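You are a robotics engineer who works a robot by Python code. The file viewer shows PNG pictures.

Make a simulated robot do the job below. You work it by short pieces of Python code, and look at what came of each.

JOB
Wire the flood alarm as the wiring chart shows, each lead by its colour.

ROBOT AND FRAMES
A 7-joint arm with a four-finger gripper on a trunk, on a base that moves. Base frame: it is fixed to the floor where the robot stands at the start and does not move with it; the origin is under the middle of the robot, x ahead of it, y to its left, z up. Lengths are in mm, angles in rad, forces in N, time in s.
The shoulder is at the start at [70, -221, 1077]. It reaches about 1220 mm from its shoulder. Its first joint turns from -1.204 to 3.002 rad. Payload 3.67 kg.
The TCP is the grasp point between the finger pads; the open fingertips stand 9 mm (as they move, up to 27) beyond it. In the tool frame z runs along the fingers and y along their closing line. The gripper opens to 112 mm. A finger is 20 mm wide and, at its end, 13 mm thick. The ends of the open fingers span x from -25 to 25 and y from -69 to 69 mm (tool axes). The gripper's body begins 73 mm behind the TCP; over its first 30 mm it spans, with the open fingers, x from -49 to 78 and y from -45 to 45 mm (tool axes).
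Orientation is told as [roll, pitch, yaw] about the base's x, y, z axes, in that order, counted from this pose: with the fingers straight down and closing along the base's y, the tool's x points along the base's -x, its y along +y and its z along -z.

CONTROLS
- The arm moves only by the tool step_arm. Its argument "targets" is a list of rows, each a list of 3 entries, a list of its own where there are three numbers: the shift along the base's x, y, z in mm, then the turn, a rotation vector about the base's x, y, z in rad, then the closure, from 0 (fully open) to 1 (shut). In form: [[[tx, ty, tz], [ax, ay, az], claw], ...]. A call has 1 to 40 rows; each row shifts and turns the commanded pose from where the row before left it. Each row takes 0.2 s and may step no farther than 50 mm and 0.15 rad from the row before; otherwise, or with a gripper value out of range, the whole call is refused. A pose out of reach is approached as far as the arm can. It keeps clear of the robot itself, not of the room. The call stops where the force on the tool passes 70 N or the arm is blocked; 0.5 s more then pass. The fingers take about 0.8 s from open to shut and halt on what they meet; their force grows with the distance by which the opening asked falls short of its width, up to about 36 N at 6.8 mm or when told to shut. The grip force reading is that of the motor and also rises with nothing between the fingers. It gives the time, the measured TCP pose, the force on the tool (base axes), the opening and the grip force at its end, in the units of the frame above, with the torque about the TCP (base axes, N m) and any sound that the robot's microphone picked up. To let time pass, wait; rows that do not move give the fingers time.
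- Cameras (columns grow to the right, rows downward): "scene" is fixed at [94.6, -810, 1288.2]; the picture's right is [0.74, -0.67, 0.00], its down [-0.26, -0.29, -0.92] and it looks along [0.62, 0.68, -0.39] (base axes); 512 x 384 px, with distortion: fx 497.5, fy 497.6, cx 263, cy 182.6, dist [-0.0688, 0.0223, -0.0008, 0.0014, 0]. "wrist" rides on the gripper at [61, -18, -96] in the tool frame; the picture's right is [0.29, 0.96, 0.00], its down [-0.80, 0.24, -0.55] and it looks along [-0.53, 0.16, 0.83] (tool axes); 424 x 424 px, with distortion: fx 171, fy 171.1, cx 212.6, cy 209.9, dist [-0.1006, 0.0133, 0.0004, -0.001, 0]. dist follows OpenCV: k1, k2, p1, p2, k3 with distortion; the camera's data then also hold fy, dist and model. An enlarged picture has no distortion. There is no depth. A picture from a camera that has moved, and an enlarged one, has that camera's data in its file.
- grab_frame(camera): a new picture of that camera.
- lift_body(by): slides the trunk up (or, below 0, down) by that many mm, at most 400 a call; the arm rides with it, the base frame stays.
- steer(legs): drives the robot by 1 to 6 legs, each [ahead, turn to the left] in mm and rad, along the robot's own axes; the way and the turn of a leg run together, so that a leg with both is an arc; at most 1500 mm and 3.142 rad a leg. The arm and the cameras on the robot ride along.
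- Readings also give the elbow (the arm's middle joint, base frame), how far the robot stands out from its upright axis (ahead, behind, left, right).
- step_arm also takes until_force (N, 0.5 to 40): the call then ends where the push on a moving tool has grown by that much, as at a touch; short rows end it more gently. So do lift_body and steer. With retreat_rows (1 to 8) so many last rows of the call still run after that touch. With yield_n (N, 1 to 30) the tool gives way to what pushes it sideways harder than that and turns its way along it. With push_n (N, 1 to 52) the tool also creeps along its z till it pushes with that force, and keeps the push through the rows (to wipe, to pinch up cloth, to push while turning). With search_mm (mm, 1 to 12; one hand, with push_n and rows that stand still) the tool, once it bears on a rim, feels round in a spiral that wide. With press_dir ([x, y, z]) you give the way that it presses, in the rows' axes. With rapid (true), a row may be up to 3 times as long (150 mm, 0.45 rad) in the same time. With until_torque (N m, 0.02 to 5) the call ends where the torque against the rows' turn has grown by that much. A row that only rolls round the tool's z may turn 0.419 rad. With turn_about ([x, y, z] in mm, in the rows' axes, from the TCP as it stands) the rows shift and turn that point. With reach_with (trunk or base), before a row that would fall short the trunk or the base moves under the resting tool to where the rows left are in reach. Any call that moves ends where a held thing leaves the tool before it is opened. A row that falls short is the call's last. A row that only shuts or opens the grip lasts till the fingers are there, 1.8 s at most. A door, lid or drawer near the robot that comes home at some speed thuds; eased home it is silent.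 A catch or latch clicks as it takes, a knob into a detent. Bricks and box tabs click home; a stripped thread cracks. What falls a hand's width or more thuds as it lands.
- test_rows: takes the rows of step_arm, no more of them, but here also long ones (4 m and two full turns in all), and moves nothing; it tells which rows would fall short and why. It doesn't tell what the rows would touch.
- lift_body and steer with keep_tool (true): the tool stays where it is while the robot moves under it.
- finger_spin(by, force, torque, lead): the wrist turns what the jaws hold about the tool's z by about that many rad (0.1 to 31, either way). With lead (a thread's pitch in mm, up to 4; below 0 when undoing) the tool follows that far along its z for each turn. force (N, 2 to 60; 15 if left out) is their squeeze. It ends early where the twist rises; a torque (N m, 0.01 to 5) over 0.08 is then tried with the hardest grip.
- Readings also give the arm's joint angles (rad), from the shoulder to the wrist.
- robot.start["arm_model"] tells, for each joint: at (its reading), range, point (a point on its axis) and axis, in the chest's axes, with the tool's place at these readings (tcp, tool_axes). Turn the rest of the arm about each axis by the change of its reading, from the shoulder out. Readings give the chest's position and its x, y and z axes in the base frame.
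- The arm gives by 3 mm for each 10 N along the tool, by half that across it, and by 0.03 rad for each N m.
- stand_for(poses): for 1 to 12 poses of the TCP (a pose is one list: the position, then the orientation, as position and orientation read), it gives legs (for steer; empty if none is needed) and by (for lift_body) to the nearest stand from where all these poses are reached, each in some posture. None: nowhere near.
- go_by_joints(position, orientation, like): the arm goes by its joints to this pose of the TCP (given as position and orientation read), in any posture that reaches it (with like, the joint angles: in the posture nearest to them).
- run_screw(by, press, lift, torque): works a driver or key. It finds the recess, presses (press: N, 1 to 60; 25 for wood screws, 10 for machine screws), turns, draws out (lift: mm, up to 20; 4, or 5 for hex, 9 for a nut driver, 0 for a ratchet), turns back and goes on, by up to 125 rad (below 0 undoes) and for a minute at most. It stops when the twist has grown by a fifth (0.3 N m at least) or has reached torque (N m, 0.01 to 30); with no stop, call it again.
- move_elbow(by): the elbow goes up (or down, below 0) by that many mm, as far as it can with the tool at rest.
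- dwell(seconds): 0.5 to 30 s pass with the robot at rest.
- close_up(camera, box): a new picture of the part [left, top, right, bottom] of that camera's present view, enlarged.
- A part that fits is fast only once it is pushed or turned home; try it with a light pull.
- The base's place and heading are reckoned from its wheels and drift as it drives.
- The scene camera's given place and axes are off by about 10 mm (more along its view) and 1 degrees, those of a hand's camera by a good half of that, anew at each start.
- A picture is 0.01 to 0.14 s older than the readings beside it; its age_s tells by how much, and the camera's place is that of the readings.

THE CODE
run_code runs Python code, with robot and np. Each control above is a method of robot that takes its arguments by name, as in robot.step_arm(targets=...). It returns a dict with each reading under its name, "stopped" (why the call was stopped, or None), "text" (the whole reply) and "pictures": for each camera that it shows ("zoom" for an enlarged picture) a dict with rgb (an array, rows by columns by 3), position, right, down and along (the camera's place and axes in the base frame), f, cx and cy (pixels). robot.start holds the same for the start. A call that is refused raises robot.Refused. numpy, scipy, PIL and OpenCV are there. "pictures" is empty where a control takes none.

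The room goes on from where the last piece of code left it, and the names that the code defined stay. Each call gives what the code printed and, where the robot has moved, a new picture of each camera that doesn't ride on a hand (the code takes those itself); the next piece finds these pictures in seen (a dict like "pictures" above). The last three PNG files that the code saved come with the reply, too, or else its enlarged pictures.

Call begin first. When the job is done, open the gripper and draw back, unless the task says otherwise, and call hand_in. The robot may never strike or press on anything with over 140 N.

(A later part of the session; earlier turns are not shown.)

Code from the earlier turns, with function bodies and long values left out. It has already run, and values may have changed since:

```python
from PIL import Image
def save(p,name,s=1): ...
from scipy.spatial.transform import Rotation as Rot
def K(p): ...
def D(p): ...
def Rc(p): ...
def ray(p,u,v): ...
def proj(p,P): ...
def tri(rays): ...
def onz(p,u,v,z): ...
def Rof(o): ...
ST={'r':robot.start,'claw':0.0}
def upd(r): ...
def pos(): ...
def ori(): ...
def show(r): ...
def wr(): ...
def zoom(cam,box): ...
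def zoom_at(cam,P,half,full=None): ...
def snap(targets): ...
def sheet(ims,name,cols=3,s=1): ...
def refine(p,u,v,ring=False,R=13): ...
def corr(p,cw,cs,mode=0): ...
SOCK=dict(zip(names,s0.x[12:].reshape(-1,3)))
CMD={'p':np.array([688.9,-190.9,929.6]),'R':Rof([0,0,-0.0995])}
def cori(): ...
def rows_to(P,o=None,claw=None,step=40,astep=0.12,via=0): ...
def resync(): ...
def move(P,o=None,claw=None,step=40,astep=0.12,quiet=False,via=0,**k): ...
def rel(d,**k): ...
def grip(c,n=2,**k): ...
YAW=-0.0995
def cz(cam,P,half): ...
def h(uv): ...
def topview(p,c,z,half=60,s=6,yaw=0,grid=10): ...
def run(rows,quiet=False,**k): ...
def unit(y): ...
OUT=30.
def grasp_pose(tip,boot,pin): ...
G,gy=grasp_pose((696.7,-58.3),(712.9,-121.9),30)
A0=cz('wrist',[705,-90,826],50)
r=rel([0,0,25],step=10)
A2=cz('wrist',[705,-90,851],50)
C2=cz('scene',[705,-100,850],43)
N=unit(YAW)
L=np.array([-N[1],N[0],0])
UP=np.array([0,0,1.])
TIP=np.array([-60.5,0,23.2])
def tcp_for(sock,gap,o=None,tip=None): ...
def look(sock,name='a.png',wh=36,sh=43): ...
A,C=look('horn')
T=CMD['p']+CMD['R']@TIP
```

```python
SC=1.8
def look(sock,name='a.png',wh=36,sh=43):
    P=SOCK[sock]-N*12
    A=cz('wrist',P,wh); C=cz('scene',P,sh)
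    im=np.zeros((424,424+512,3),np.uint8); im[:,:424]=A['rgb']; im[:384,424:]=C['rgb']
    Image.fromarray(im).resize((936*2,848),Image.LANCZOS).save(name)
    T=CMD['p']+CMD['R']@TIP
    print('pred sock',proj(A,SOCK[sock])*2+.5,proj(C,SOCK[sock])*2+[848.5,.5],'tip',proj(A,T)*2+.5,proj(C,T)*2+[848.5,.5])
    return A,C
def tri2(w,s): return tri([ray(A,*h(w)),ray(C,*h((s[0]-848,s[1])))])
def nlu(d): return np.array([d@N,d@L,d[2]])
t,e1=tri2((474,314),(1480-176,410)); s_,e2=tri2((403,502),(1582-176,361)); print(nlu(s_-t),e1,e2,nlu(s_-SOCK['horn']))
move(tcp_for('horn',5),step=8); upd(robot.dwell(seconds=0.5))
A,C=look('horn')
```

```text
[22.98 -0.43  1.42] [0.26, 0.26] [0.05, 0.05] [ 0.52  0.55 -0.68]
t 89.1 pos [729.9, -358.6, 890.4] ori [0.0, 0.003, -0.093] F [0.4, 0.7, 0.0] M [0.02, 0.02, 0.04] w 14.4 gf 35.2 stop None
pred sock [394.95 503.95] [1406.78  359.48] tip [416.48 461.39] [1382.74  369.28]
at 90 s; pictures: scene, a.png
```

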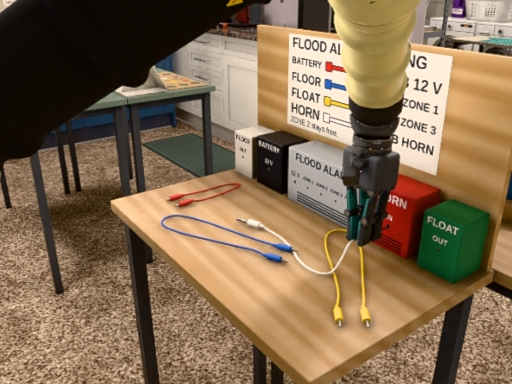

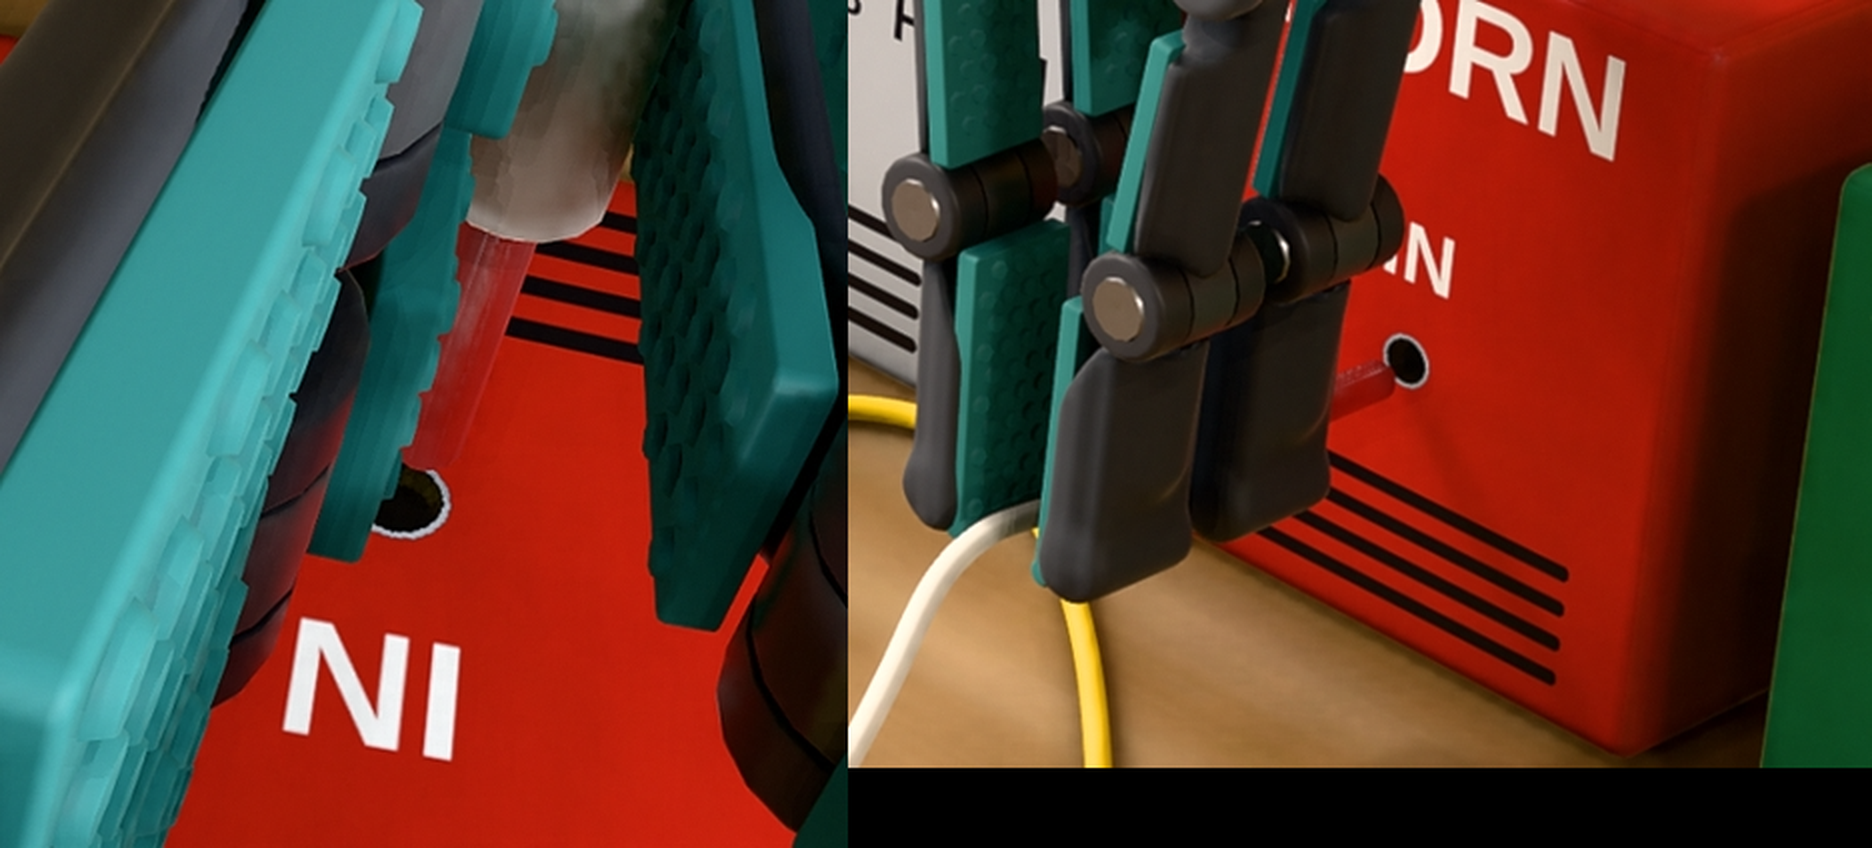

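```python
t,e1=tri2((426,458),(1388,378)); s_,e2=tri2((403,503),(1406,361)); d=nlu(s_-t); print(d,e1,e2,nlu(s_-SOCK['horn']))
rel(L*np.clip(d[1],-1,1)+UP*np.clip(d[2],0,1.6))
P0=CMD['p'].copy()
def push(dist,f,step=2):
    r=rel(N*dist,step=step,until_force=f,quiet=True)
    r2=upd(robot.dwell(seconds=0.5)); print('  went',nlu(pos()-P0),'F',nlu(np.array(r2['ft_force'])),'M',r2['moment'],'w',r2['grip_width'],[l for l in (r['text']+r2['text']).split('\n') if 'sound' in l or 'click' in l or 'hear' in l])
    return r
r=push(14,6)
A,C=look('horn')
```

```text
[ 2.78 -0.97  2.54] [0.16, 0.16] [0.07, 0.07] [ 0.72  0.74 -0.83]
t 90.3 pos [729.6, -359.1, 894.1] ori [0.0, 0.001, -0.093] F [-0.1, -0.6, 0.3] M [0.01, 0.01, -0.02] w 14.4 gf 35.1 stop None
  went [14.4  -0.02  0.08] F [-0.67 -0.37 -0.5 ] M [0.0, 0.09, -0.05] w 14.4 []
pred sock [393.09 535.47] [1406.78  359.48] tip [362.6  631.07] [1447.24  333.44]
at 93 s; pictures: scene, a.png
```

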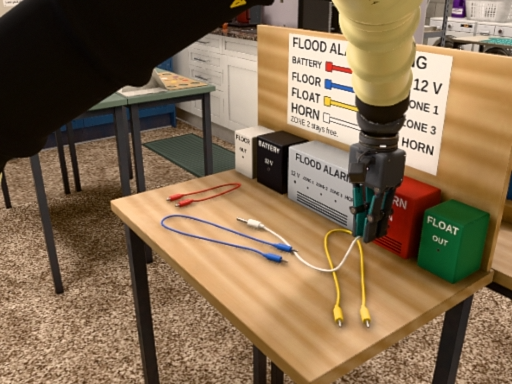

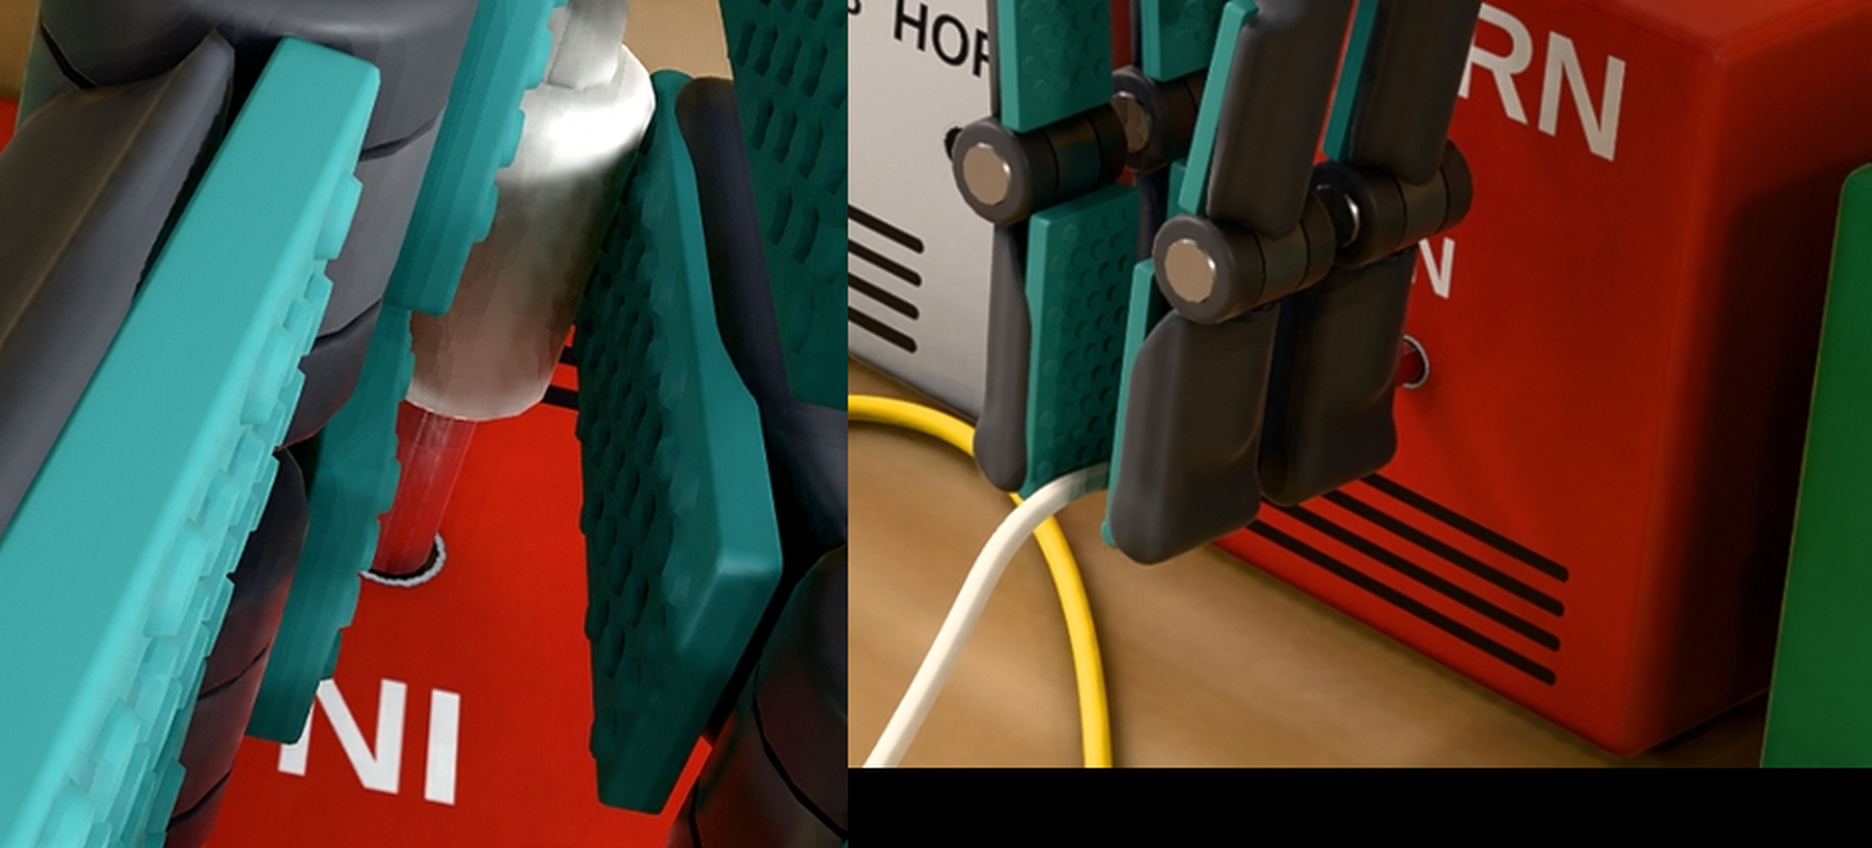

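```python
r=push(14,10); print(r['stopped'])
if not r['stopped']:
    r=push(12,14,step=1); print(r['text'])
A,C=look('horn')
```

```text
t 94.6 pos [753.5, -361.7, 892.9] ori [-0.001, 0.003, -0.1] F [0.8, 0.6, 1.0] M [0.03, 0.0, 0.05] w 14.4 gf 35.2 stop stopped in row 7: the force on the tool changed by as much as was asked; the commanded pose now lies on the row's line, as far along as the tool got
  went [24.08  0.64 -0.22] F [-0.65  1.44 -0.4 ] M [0.06, -0.01, 0.03] w 14.4 []
stopped in row 7: the force on the tool changed by as much as was asked; the commanded pose now lies on the row's line, as far along as the tool got
pred sock [378.48 537.93] [1406.78  359.48] tip [319.13 724.99] [1487.42  316.42]
at 95 s; pictures: scene, a.png
```

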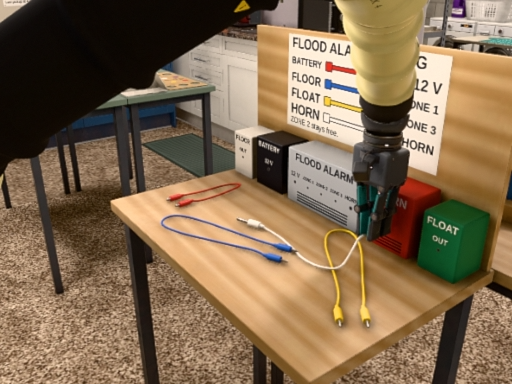

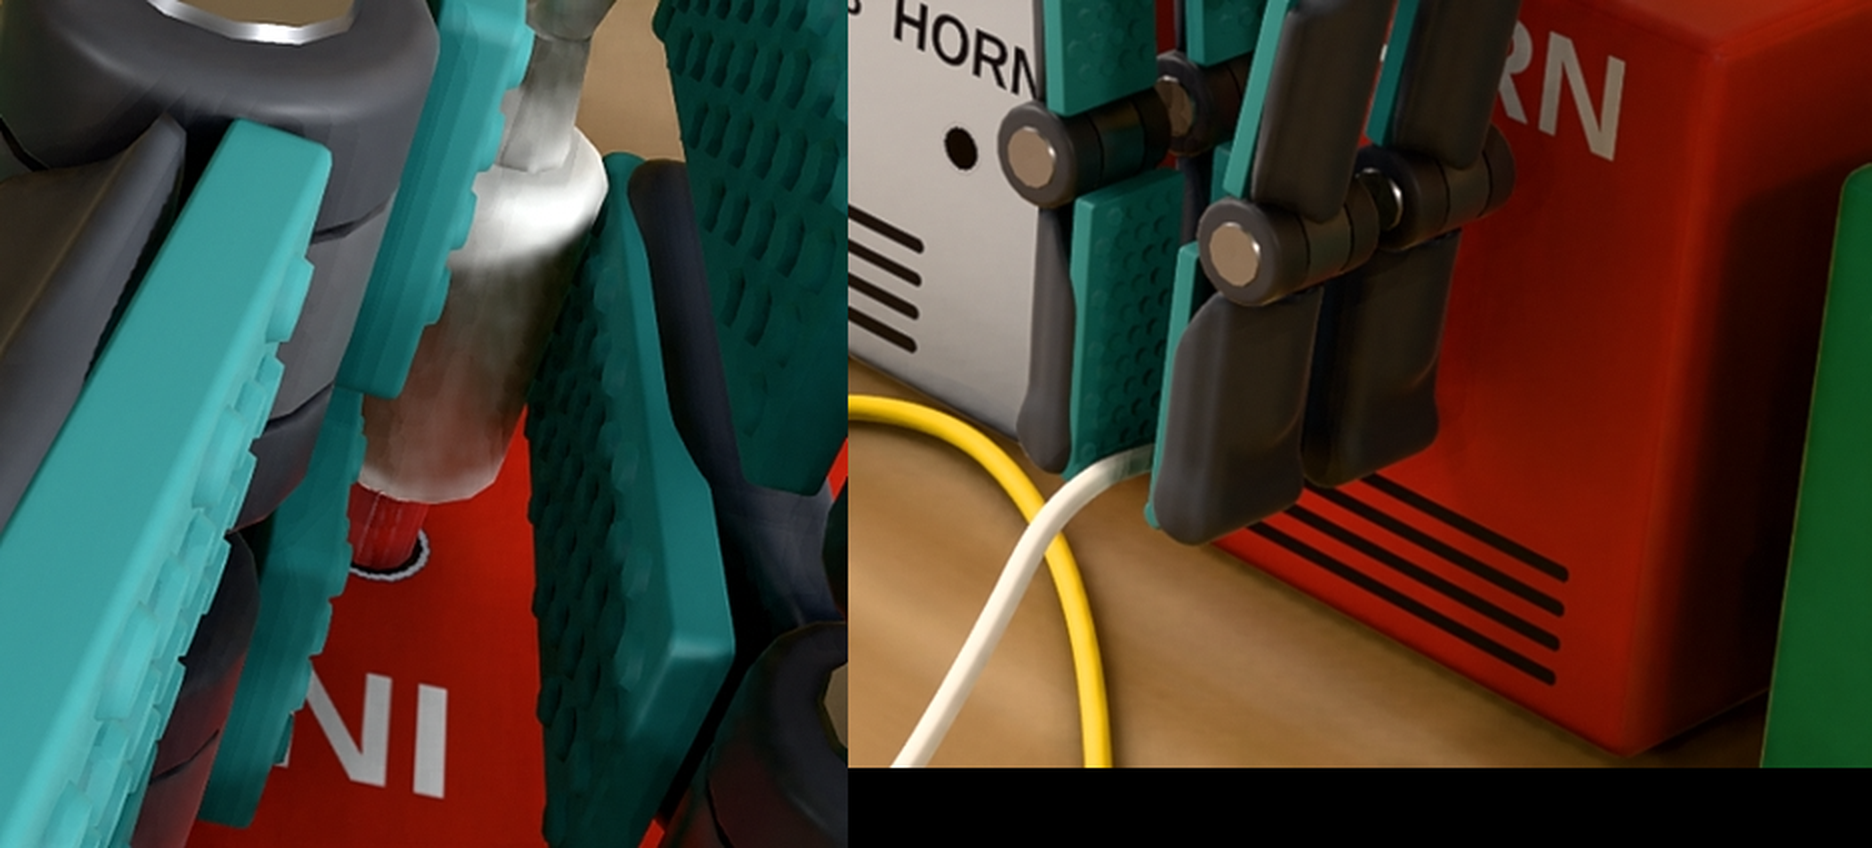

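```python
def snd(r): return [l for l in r['text'].split('\n') if any(w in l.lower() for w in ('sound','click','hear','thud','snap'))]
def creep(n,step=1.5,fmax=26):
    for i in range(n):
        r=upd(robot.step_arm(targets=[[(N*step).tolist(),[0,0,0],ST['claw']]]+[[[0,0,0],[0,0,0],ST['claw']]]*3))
        CMD['p']=CMD['p']+N*step
        F=nlu(np.array(r['ft_force']))
        print(i,'cmd',round((CMD['p']-P0)@N,1),'went',nlu(pos()-P0),'F',F,'M',r['moment'],'w',r['grip_width'],r['stopped'],snd(r))
        if r['stopped']: resync(); break
        if -F[0]>fmax or np.hypot(F[1],F[2])>15: break
    return r
r=creep(10)
A,C=look('horn')
```

```text
0 cmd 25.6 went [24.09  0.54 -0.12] F [-4.72  0.94  2.4 ] M [0.02, 0.0, 0.02] w 14.4 None []
1 cmd 27.1 went [24.27  0.76  0.18] F [-10.25  -0.02   1.4 ] M [0.03, 0.12, 0.02] w 14.4 None []
2 cmd 28.6 went [25.78  1.72  0.28] F [-8.46  0.16  1.5 ] M [0.02, 0.12, -0.02] w 14.4 None []
3 cmd 30.1 went [27.51  0.58  0.18] F [-9.2   1.59 -0.1 ] M [0.03, 0.17, 0.07] w 14.4 None []
4 cmd 31.6 went [28.29  0.76 -0.52] F [-8.92 -0.29  0.4 ] M [0.03, 0.17, 0.03] w 14.4 None []
5 cmd 33.1 went [30.06  1.14 -0.02] F [-7.77  0.33  0.9 ] M [0.03, 0.1, -0.03] w 14.4 None []
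6 cmd 34.6 went [31.08  1.04  0.68] F [-9.39  0.47  0.8 ] M [0.05, 0.12, 0.01] w 14.4 None []
7 cmd 36.1 went [31.76  0.2  -0.32] F [-8.91 -1.39  0.9 ] M [0.02, 0.16, -0.07] w 14.4 None ['heard: snap']
8 cmd 37.6 went [33.8   2.01  0.78] F [-10.8   -0.58   1.2 ] M [0.02, 0.21, -0.02] w 14.4 None []
9 cmd 39.1 went [33.8   2.01  0.88] F [-15.73  -1.47   2.8 ] M [0.03, 0.21, -0.04] w 14.4 None []
pred sock [374.2  546.21] [1406.78  359.48] tip [266.66 880.27] [1549.84  289.85]
at 104 s; pictures: scene, a.png
```

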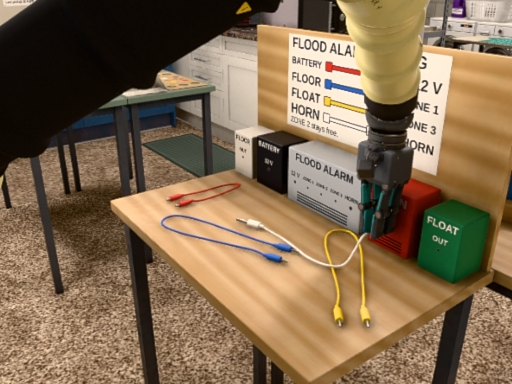

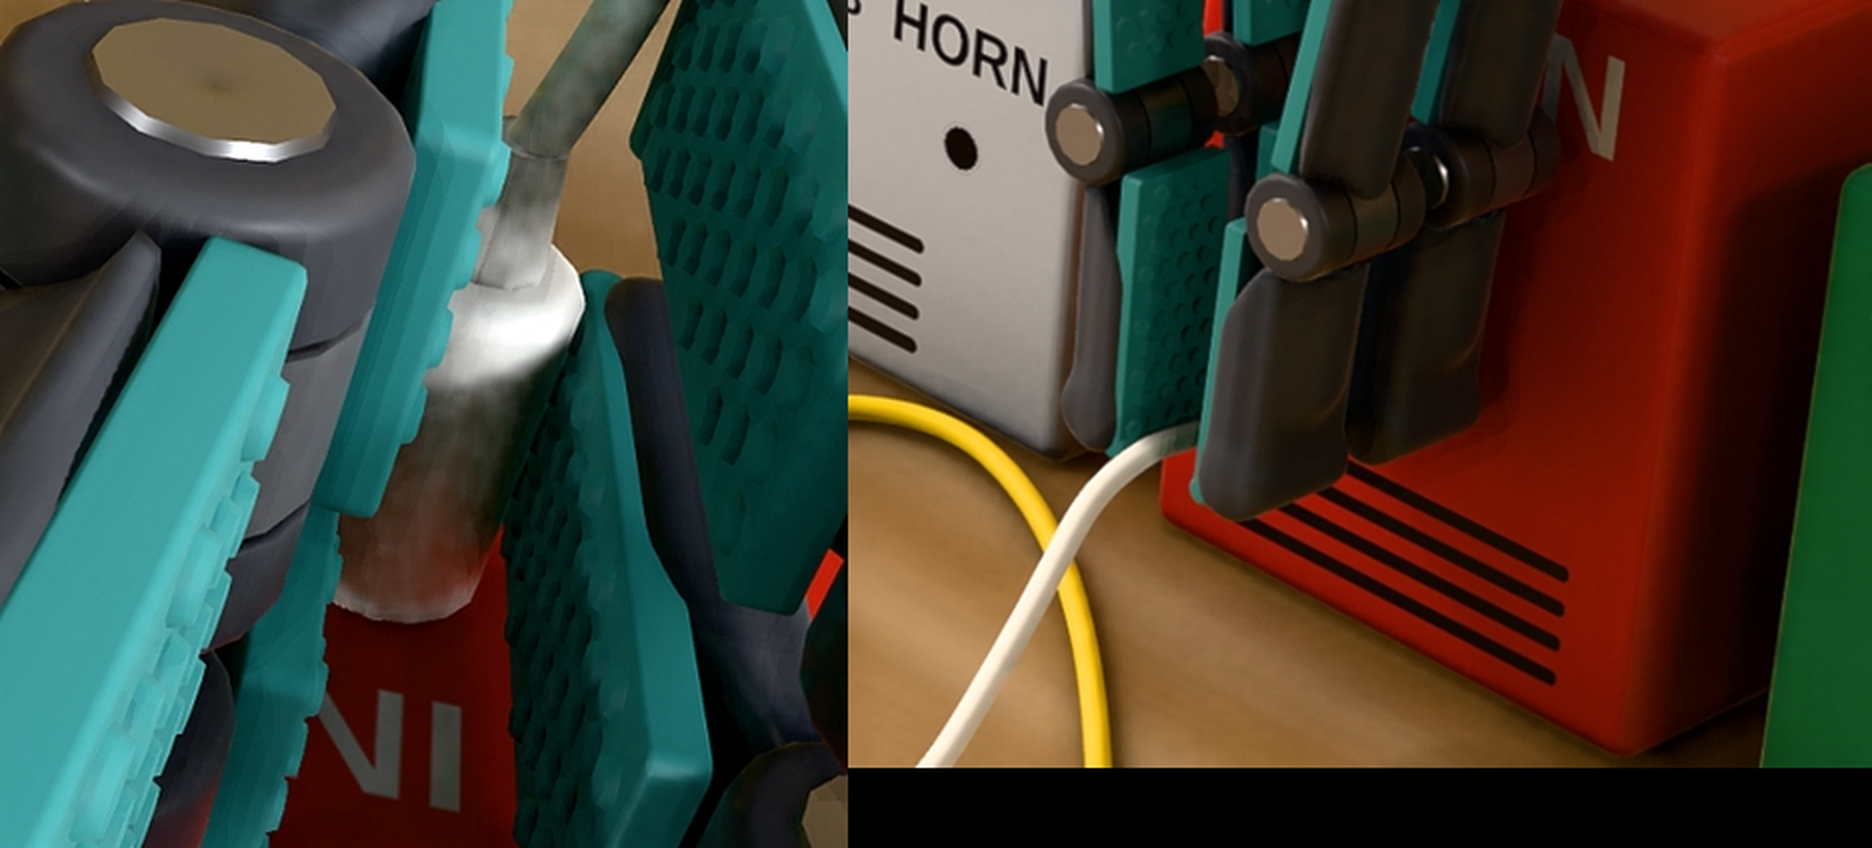

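```python
r=creep(1)
def unload(target=2.5,maxn=9):
    # back off till a light pull is felt
    for i in range(maxn):
        F=nlu(np.array(ST['r']['ft_force']))
        if F[0]>target: break
        s=float(np.clip((target+0.7-F[0])/4.5,0.5,2.5))
        r=upd(robot.step_arm(targets=[[(-N*s).tolist(),[0,0,0],ST['claw']]]+[[[0,0,0],[0,0,0],ST['claw']]]*3)); CMD['p']=CMD['p']-N*s
        print('  back cmd',round((CMD['p']-P0)@N,1),'went',nlu(pos()-P0),'F',nlu(np.array(r['ft_force'])),snd(r))
unload()
```

```text
0 cmd 40.6 went [34.    1.93  0.98] F [-21.29   0.89   1.9 ] M [0.03, 0.33, 0.01] w 14.4 None []
  back cmd 38.1 went [33.89  2.02  0.78] F [-11.68  -0.76   1.  ] []
  back cmd 35.6 went [33.8   2.01  0.58] F [-7.22 -0.12  0.2 ] []
  back cmd 33.3 went [33.8   2.01  0.38] F [ 1.46  0.45 -2.  ] []
  back cmd 32.8 went [33.7   2.    0.38] F [ 2.9   0.19 -2.3 ] []
at 109 s; pictures: scene
```

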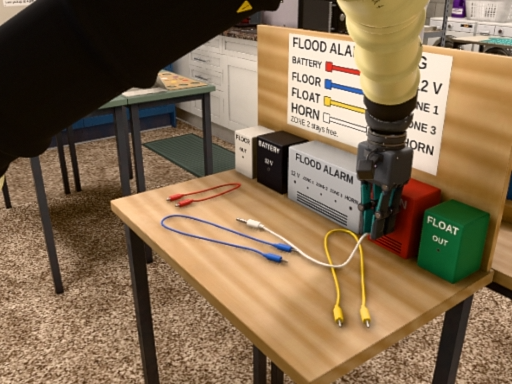

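```python
def release(op=0.76):
    rel(N*0.6,quiet=True)
    grip(op,3); rel(-N*3+UP*2,quiet=True); rel(UP*35,step=12); rel(-N*40+UP*20)
release()
C=cz('scene',SOCK['horn']-N*15,43); save(C,'a.png',1.6)
move([650,-140,930],[0,0,1.0],claw=0.3); move([650,-130,920],[0,0,1.75]); upd(robot.dwell(seconds=0.5))
A=cz('wrist',[660,-110,826],70); Image.fromarray(topview(A,[660,-110],826,70,6,np.pi/2)).save('b.png')
```

```text
t 109.8 pos [762.9, -362.4, 892.4] ori [-0.001, 0.006, -0.099] F [-0.2, -0.4, -0.6] M [-0.01, 0.02, 0.01] w 26.5 gf 0.0 stop None
t 111.6 pos [759.7, -361.3, 929.2] ori [0.0, 0.006, -0.099] F [-0.3, -0.3, 0.7] M [-0.01, -0.02, 0.01] w 26.5 gf 0.1 stop None
t 112.5 pos [719.7, -359.5, 951.3] ori [-0.001, 0.004, -0.099] F [-0.8, 0.4, 0.9] M [0.01, 0.03, 0.0] w 26.5 gf 0.1 stop None
t 114.9 pos [649.1, -141.5, 930.4] ori [-0.003, 0.003, 0.997] F [0.0, 0.0, 0.2] M [0.02, -0.02, 0.0] w 78.8 gf 0.1 stop None
t 116.6 pos [649.3, -128.9, 920.1] ori [0.006, -0.001, 1.752] F [0.3, 0.2, 0.3] M [-0.01, 0.02, -0.03] w 78.8 gf 0.2 stop None
at 117 s; pictures: scene, a.png, b.png
```

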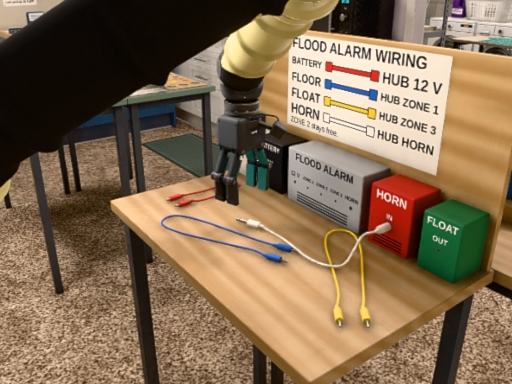

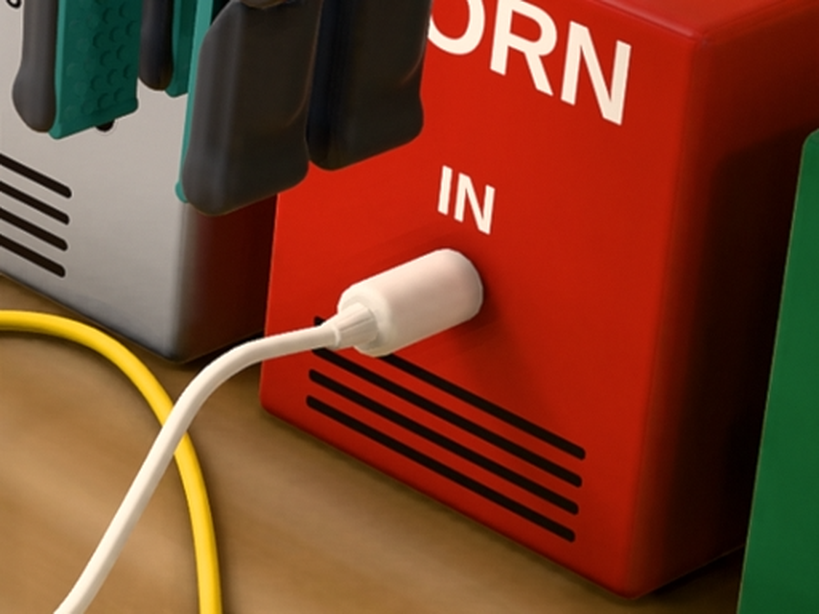

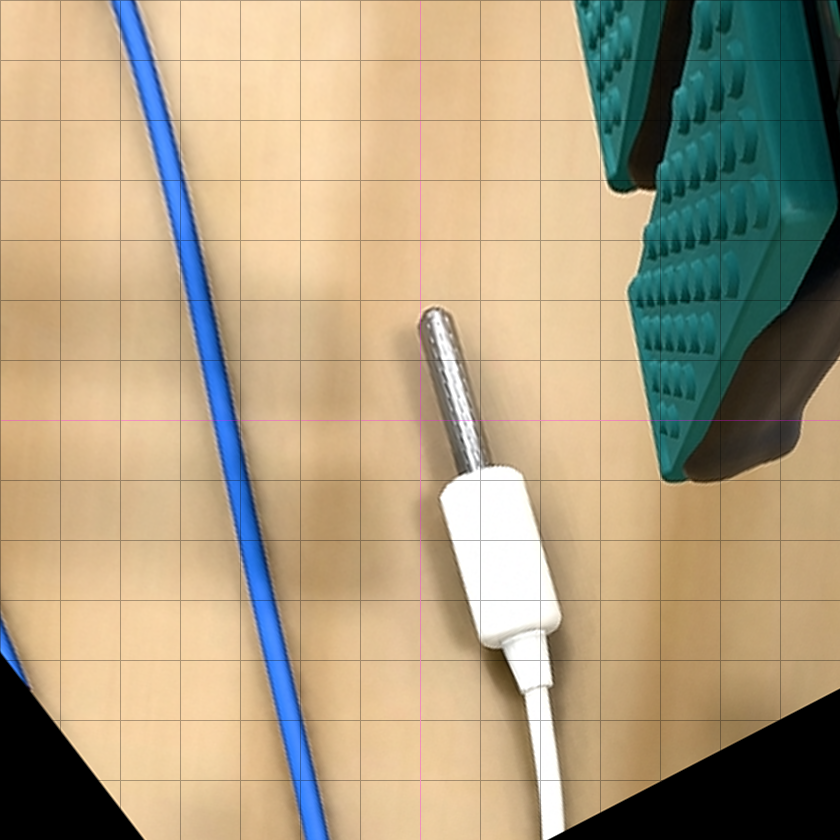

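```python
def tv(p,c,z,half=70,s=6,yaw=0,name='b.png'):
    ST['tv']=(np.array([c[0],c[1],z],float),half,s,yaw); Image.fromarray(topview(p,c,z,half,s,yaw)).save(name)
def tvp(u,v):
    c,half,s,yaw=ST['tv']; return c+(half-v/s)*unit(yaw)+(half-u/s)*unit(yaw+np.pi/2)
ST['tv']=(np.array([660,-110,826.]),70,6,np.pi/2)
G,gy=grasp_pose(tvp(433,308),tvp(538,688),30); print(G,gy)
def hover(G,gy,zp=826,op=0.75,via=0):
    move([G[0],G[1],max(CMD['p'][2],890)],[0,0,gy],claw=op,via=via,quiet=True)
    move([G[0],G[1],875],step=15); upd(robot.dwell(seconds=0.5))
    A=cz('wrist',G+unit(gy)*15+UP*zp,50); tv(A,CMD['p']+unit(gy)*20,zp,50,8,gy); return A
def pick(zp=826,z=849,lift=25):
    r=move([CMD['p'][0],CMD['p'][1],z],step=5,until_force=4)
    if r['stopped']: return False
    Pp=CMD['p']+unit(cori()[2])*25; Pp[2]=zp
    A0=cz('wrist',Pp,42)
    grip(0.85,quiet=True); grip(0.92,quiet=True); r=grip(1.0)
    z0=CMD['p'][2]; A1=cz('wrist',Pp,42)
    rel([0,0,lift],step=10); upd(robot.dwell(seconds=0.5))
    A2=cz('wrist',Pp+UP*lift,42); C2=cz('scene',Pp+UP*lift,43)
    sheet([A0,A1,A2,C2],'a.png',2,1.3); return z0
A=hover(G,gy)
```

```text
[ 678.15 -149.17    0.  ] 1.8403854047158228
t 119.1 pos [677.2, -147.4, 876.6] ori [-0.002, -0.004, 1.837] F [0.1, -0.5, -0.2] M [0.0, -0.03, 0.0] w 28.1 gf 0.0 stop None
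at 120 s; pictures: scene, b.png
```

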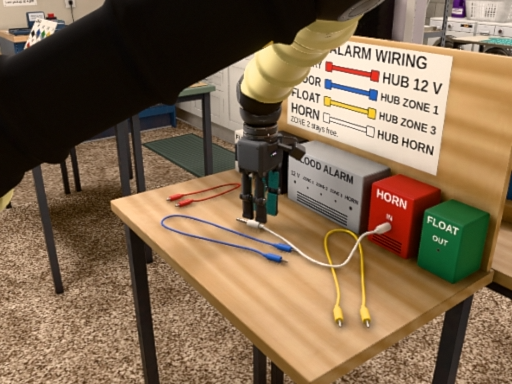

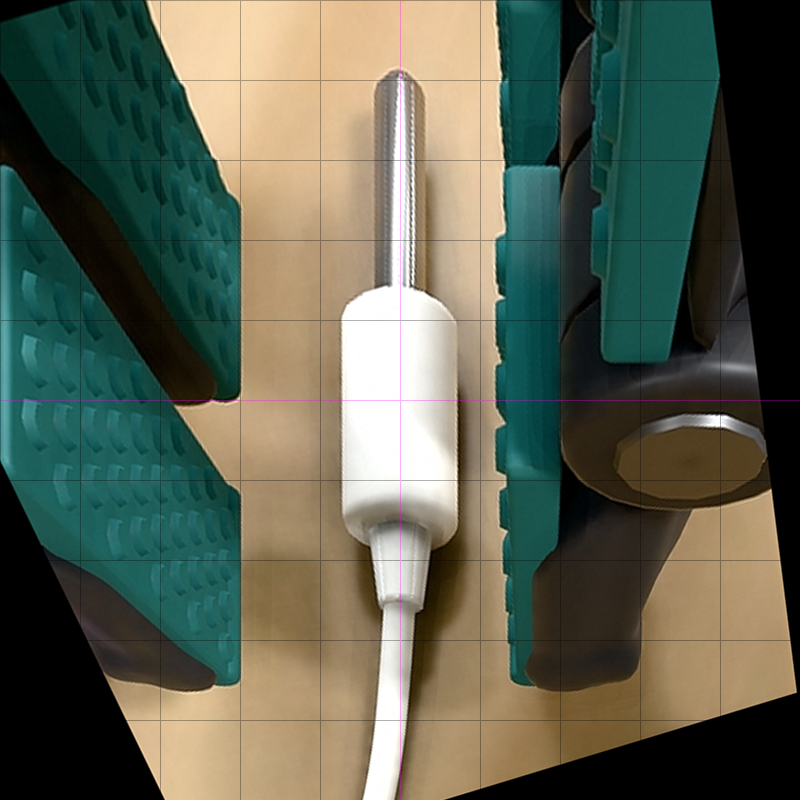

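```python
z0=pick()
print(z0, ST['r']['grip_width'])
if z0 and 12<ST['r']['grip_width']<16:
    TIP=np.array([-62,0,z0-825.3])
    move([700,-190,900],[0,0,1.1],step=15,astep=0.08,quiet=True)
    move([712,-245,898],[0,0,0.3],step=15,astep=0.08,quiet=True)
    move(tcp_for('hh',25),[0,0,YAW],step=15,astep=0.08)
    move(tcp_for('hh',7),step=8); upd(robot.dwell(seconds=0.5))
    A,C=look('hh','b.png')
```

```text
t 121.1 pos [677.5, -148.1, 850.2] ori [-0.001, -0.003, 1.84] F [0.0, -0.9, 0.0] M [-0.03, -0.02, -0.02] w 28.1 gf 0.0 stop None
t 123.3 pos [677.9, -147.8, 849.8] ori [-0.001, -0.005, 1.84] F [0.2, 1.1, 1.7] M [0.01, -0.02, 0.0] w 14.3 gf 22.5 stop None
t 124.4 pos [678.3, -147.7, 875.1] ori [0.001, -0.005, 1.838] F [0.4, -0.4, 0.0] M [0.0, 0.0, 0.0] w 14.3 gf 22.6 stop None
849.67848 14.3
t 131.5 pos [717.4, -264.7, 891.2] ori [-0.001, -0.001, -0.103] F [-0.1, -0.5, -0.9] M [0.01, 0.05, 0.0] w 14.3 gf 23.2 stop None
t 132.5 pos [736.0, -266.3, 891.9] ori [-0.001, -0.001, -0.103] F [0.8, -0.8, 0.1] M [0.01, -0.05, 0.0] w 14.3 gf 23.3 stop None
pred sock [386.39 504.95] [1412.41  362.5 ] tip [402.7  449.05] [1384.7   374.13]
at 133 s; pictures: scene, a.png, b.png
```

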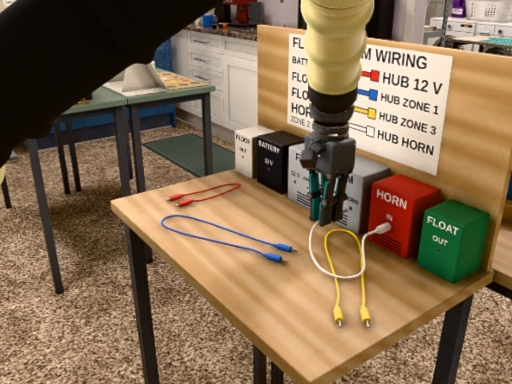

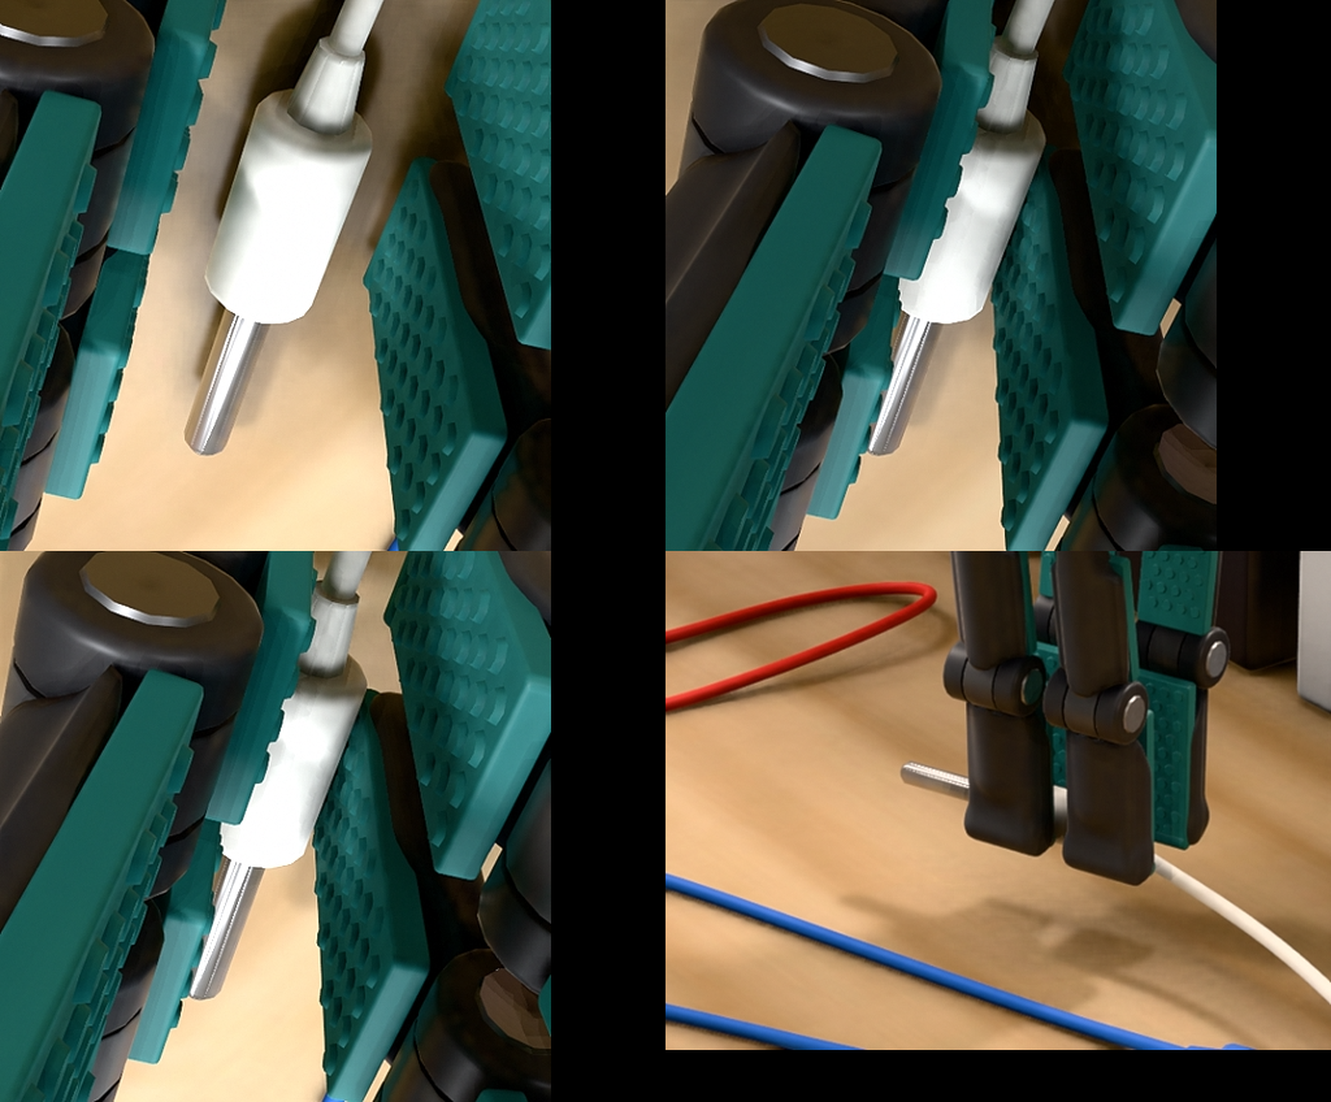

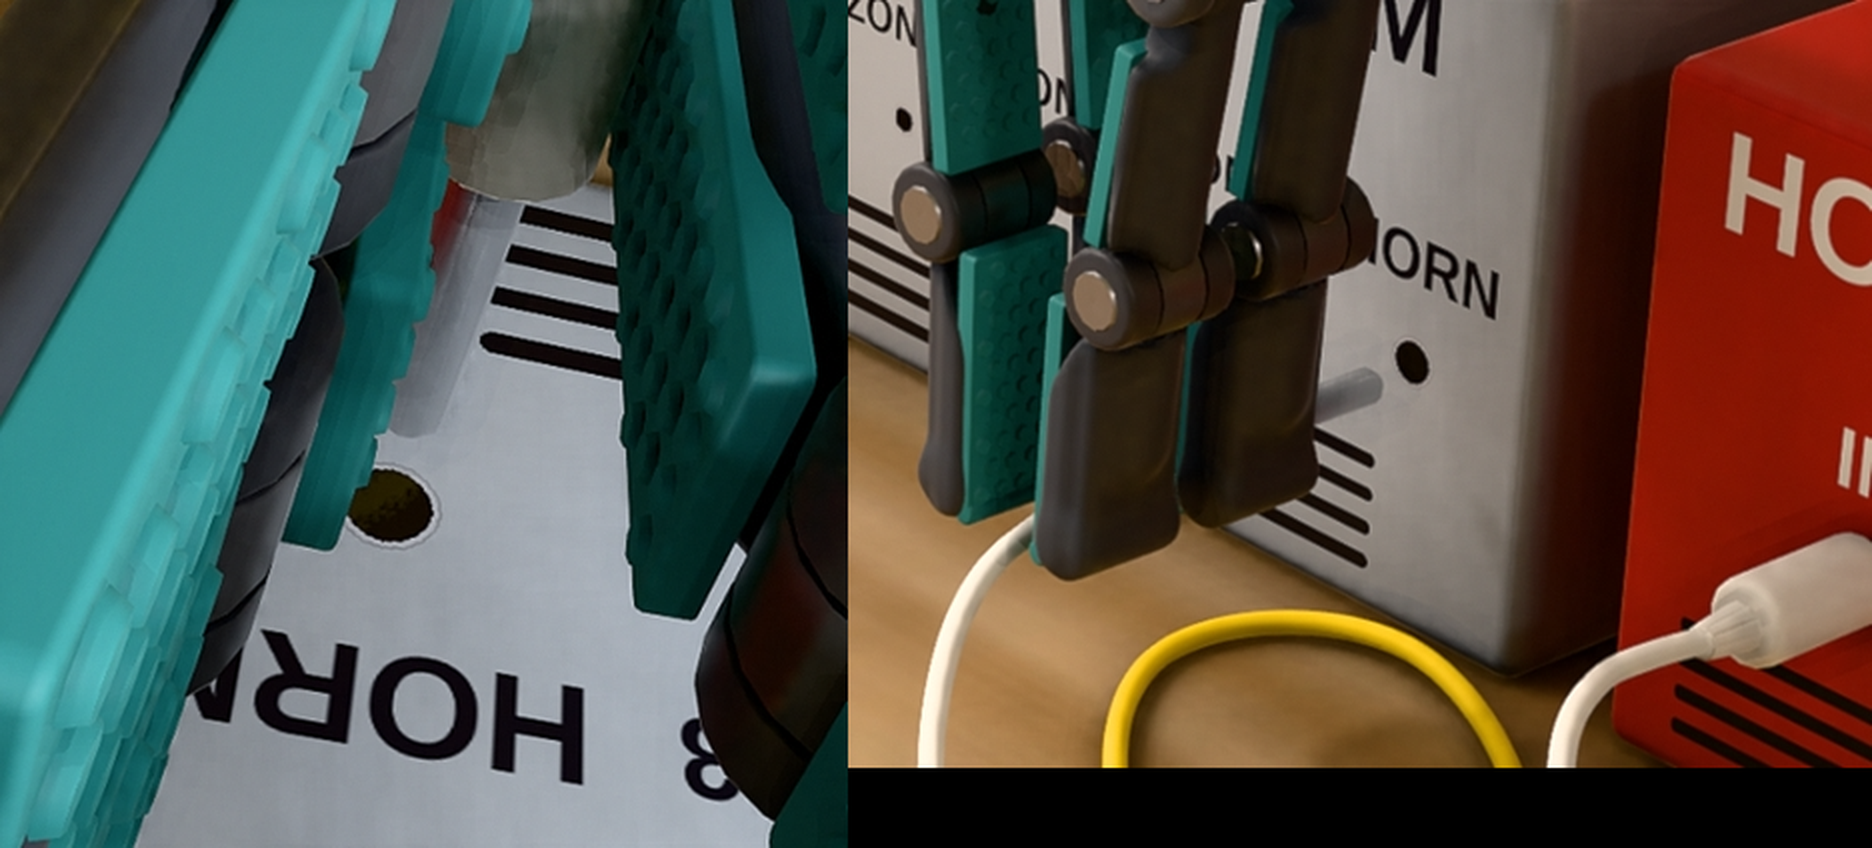

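```python
t,e1=tri2((409,422),(1378,384)); s_,e2=tri2((391,505),(1412,362)); d=nlu(s_-t); print(d,e1,e2,nlu(s_-SOCK['hh']))
rel(L*np.clip(d[1],-1.5,1.5)+UP*np.clip(d[2],0,2.5)+N*(d[0]-3)); upd(robot.dwell(seconds=0.5))
A,C=look('hh')
```

```text
[8.5  0.67 1.27] [0.08, 0.08] [0.08, 0.08] [ 0.24  0.39 -0.18]
t 133.6 pos [741.6, -266.7, 892.6] ori [-0.002, 0.0, -0.102] F [0.8, 0.4, -0.5] M [-0.04, -0.01, 0.0] w 14.3 gf 22.4 stop None
pred sock [384.2  517.57] [1412.41  362.5 ] tip [387.63 518.55] [1407.91  358.52]
at 134 s; pictures: scene, a.png
```

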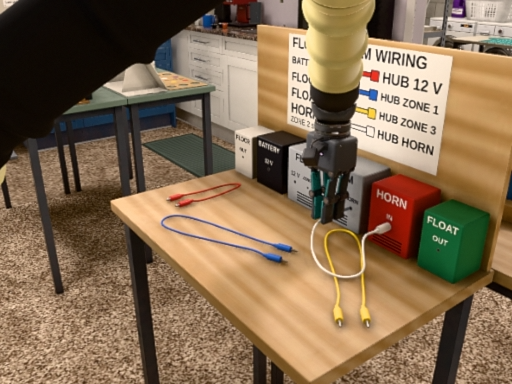

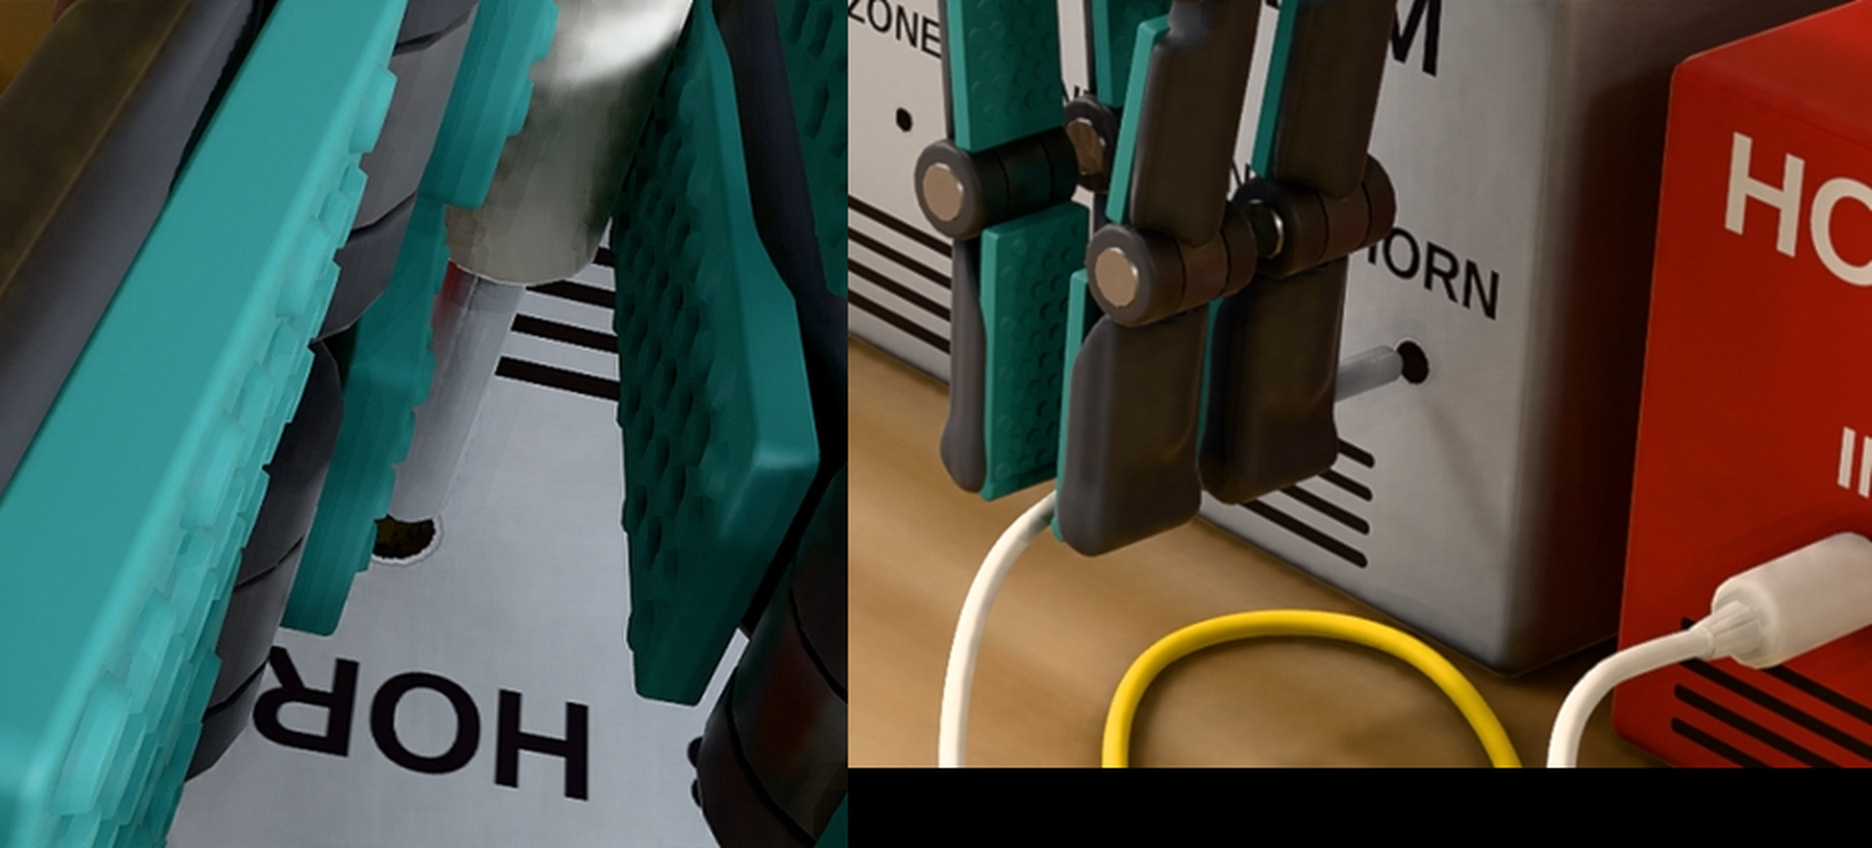

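```python
t,e1=tri2((410,506),(1397,361)); s_,e2=tri2((392,521),(1412,362)); d=nlu(s_-t); print(d,e1,e2,nlu(s_-SOCK['hh']))
rel(L*np.clip(d[1],-1,1)*0.8+UP*np.clip(d[2],-1,1)*0.6)
P0=CMD['p'].copy()
r=push(21,6)
def seat(nmax=16,step=1.5,fmax=20):
    heard=False
    for i in range(nmax):
        r=upd(robot.step_arm(targets=[[(N*step).tolist(),[0,0,0],ST['claw']]]+[[[0,0,0],[0,0,0],ST['claw']]]*3))
        CMD['p']=CMD['p']+N*step
        F=nlu(np.array(r['ft_force'])); s=snd(r); heard=heard or bool(s)
        print(i,'cmd',round((CMD['p']-P0)@N,1),'went',nlu(pos()-P0),'F',F,'M',r['moment'],'w',r['grip_width'],r['stopped'],s)
        if r['stopped']: resync(); break
        if -F[0]>(16 if heard else fmax) or np.hypot(F[1],F[2])>12: break
    return heard
if (pos()-P0)@N>12: heard=seat()
A,C=look('hh')
```

```text
[ 2.7  -0.86 -0.62] [0.06, 0.06] [0.04, 0.04] [ 0.68  0.75 -0.4 ]
t 134.5 pos [741.9, -266.9, 891.9] ori [-0.002, 0.0, -0.102] F [0.5, -0.5, -0.4] M [-0.03, 0.0, 0.02] w 14.3 gf 22.8 stop None
  went [19.99 -0.22  0.29] F [-2.54  2.26 -3.  ] M [0.04, 0.18, 0.14] w 14.3 []
0 cmd 22.5 went [20.13  1.4  -0.71] F [-2.99  1.81 -1.8 ] M [0.02, 0.15, 0.11] w 14.3 None []
1 cmd 24.0 went [21.1   1.7  -0.51] F [-4.08  2.61 -1.5 ] M [0.03, 0.16, 0.12] w 14.3 None []
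2 cmd 25.5 went [22.12  0.6   0.19] F [-6.1  0.7 -0.8] M [-0.01, 0.18, 0.02] w 14.3 None []
3 cmd 27.0 went [22.73  1.46  0.69] F [-9.07  0.3  -1.5 ] M [0.04, 0.27, 0.02] w 14.3 None []
4 cmd 28.5 went [26.24  0.61  1.39] F [-8.52  0.76 -1.2 ] M [0.03, 0.23, 0.05] w 14.3 None []
5 cmd 30.0 went [27.93  0.77  0.39] F [-9.17  1.3  -1.8 ] M [0.02, 0.26, 0.03] w 14.3 None []
6 cmd 31.5 went [29.48  2.34  0.09] F [-8.03 -0.1  -2.1 ] M [0.02, 0.25, -0.02] w 14.3 None []
7 cmd 33.0 went [29.6   1.14 -0.11] F [-8.87  0.22 -2.4 ] M [0.04, 0.24, -0.02] w 14.3 None []
8 cmd 34.5 went [31.04  1.79  0.09] F [-8.53  0.86 -1.6 ] M [0.04, 0.23, 0.02] w 14.3 None []
9 cmd 36.0 went [32.66  0.64 -0.11] F [-9.2   0.59 -1.8 ] M [0.03, 0.22, 0.0] w 14.3 None ['heard: snap']
10 cmd 37.5 went [35.07  0.68 -0.91] F [-8.93 -2.2   0.  ] M [0.01, 0.19, -0.07] w 14.3 None []
11 cmd 39.0 went [35.07  0.68 -0.81] F [-12.58  -0.85   0.2 ] M [0.0, 0.21, -0.02] w 14.3 None []
12 cmd 40.5 went [35.17  0.69 -0.71] F [-16.58  -0.05   0.6 ] M [0.07, 0.29, -0.03] w 14.3 None []
pred sock [376.4  549.84] [1412.41  362.5 ] tip [237.13 925.15] [1581.22  299.99]
at 149 s; pictures: scene, a.png
```

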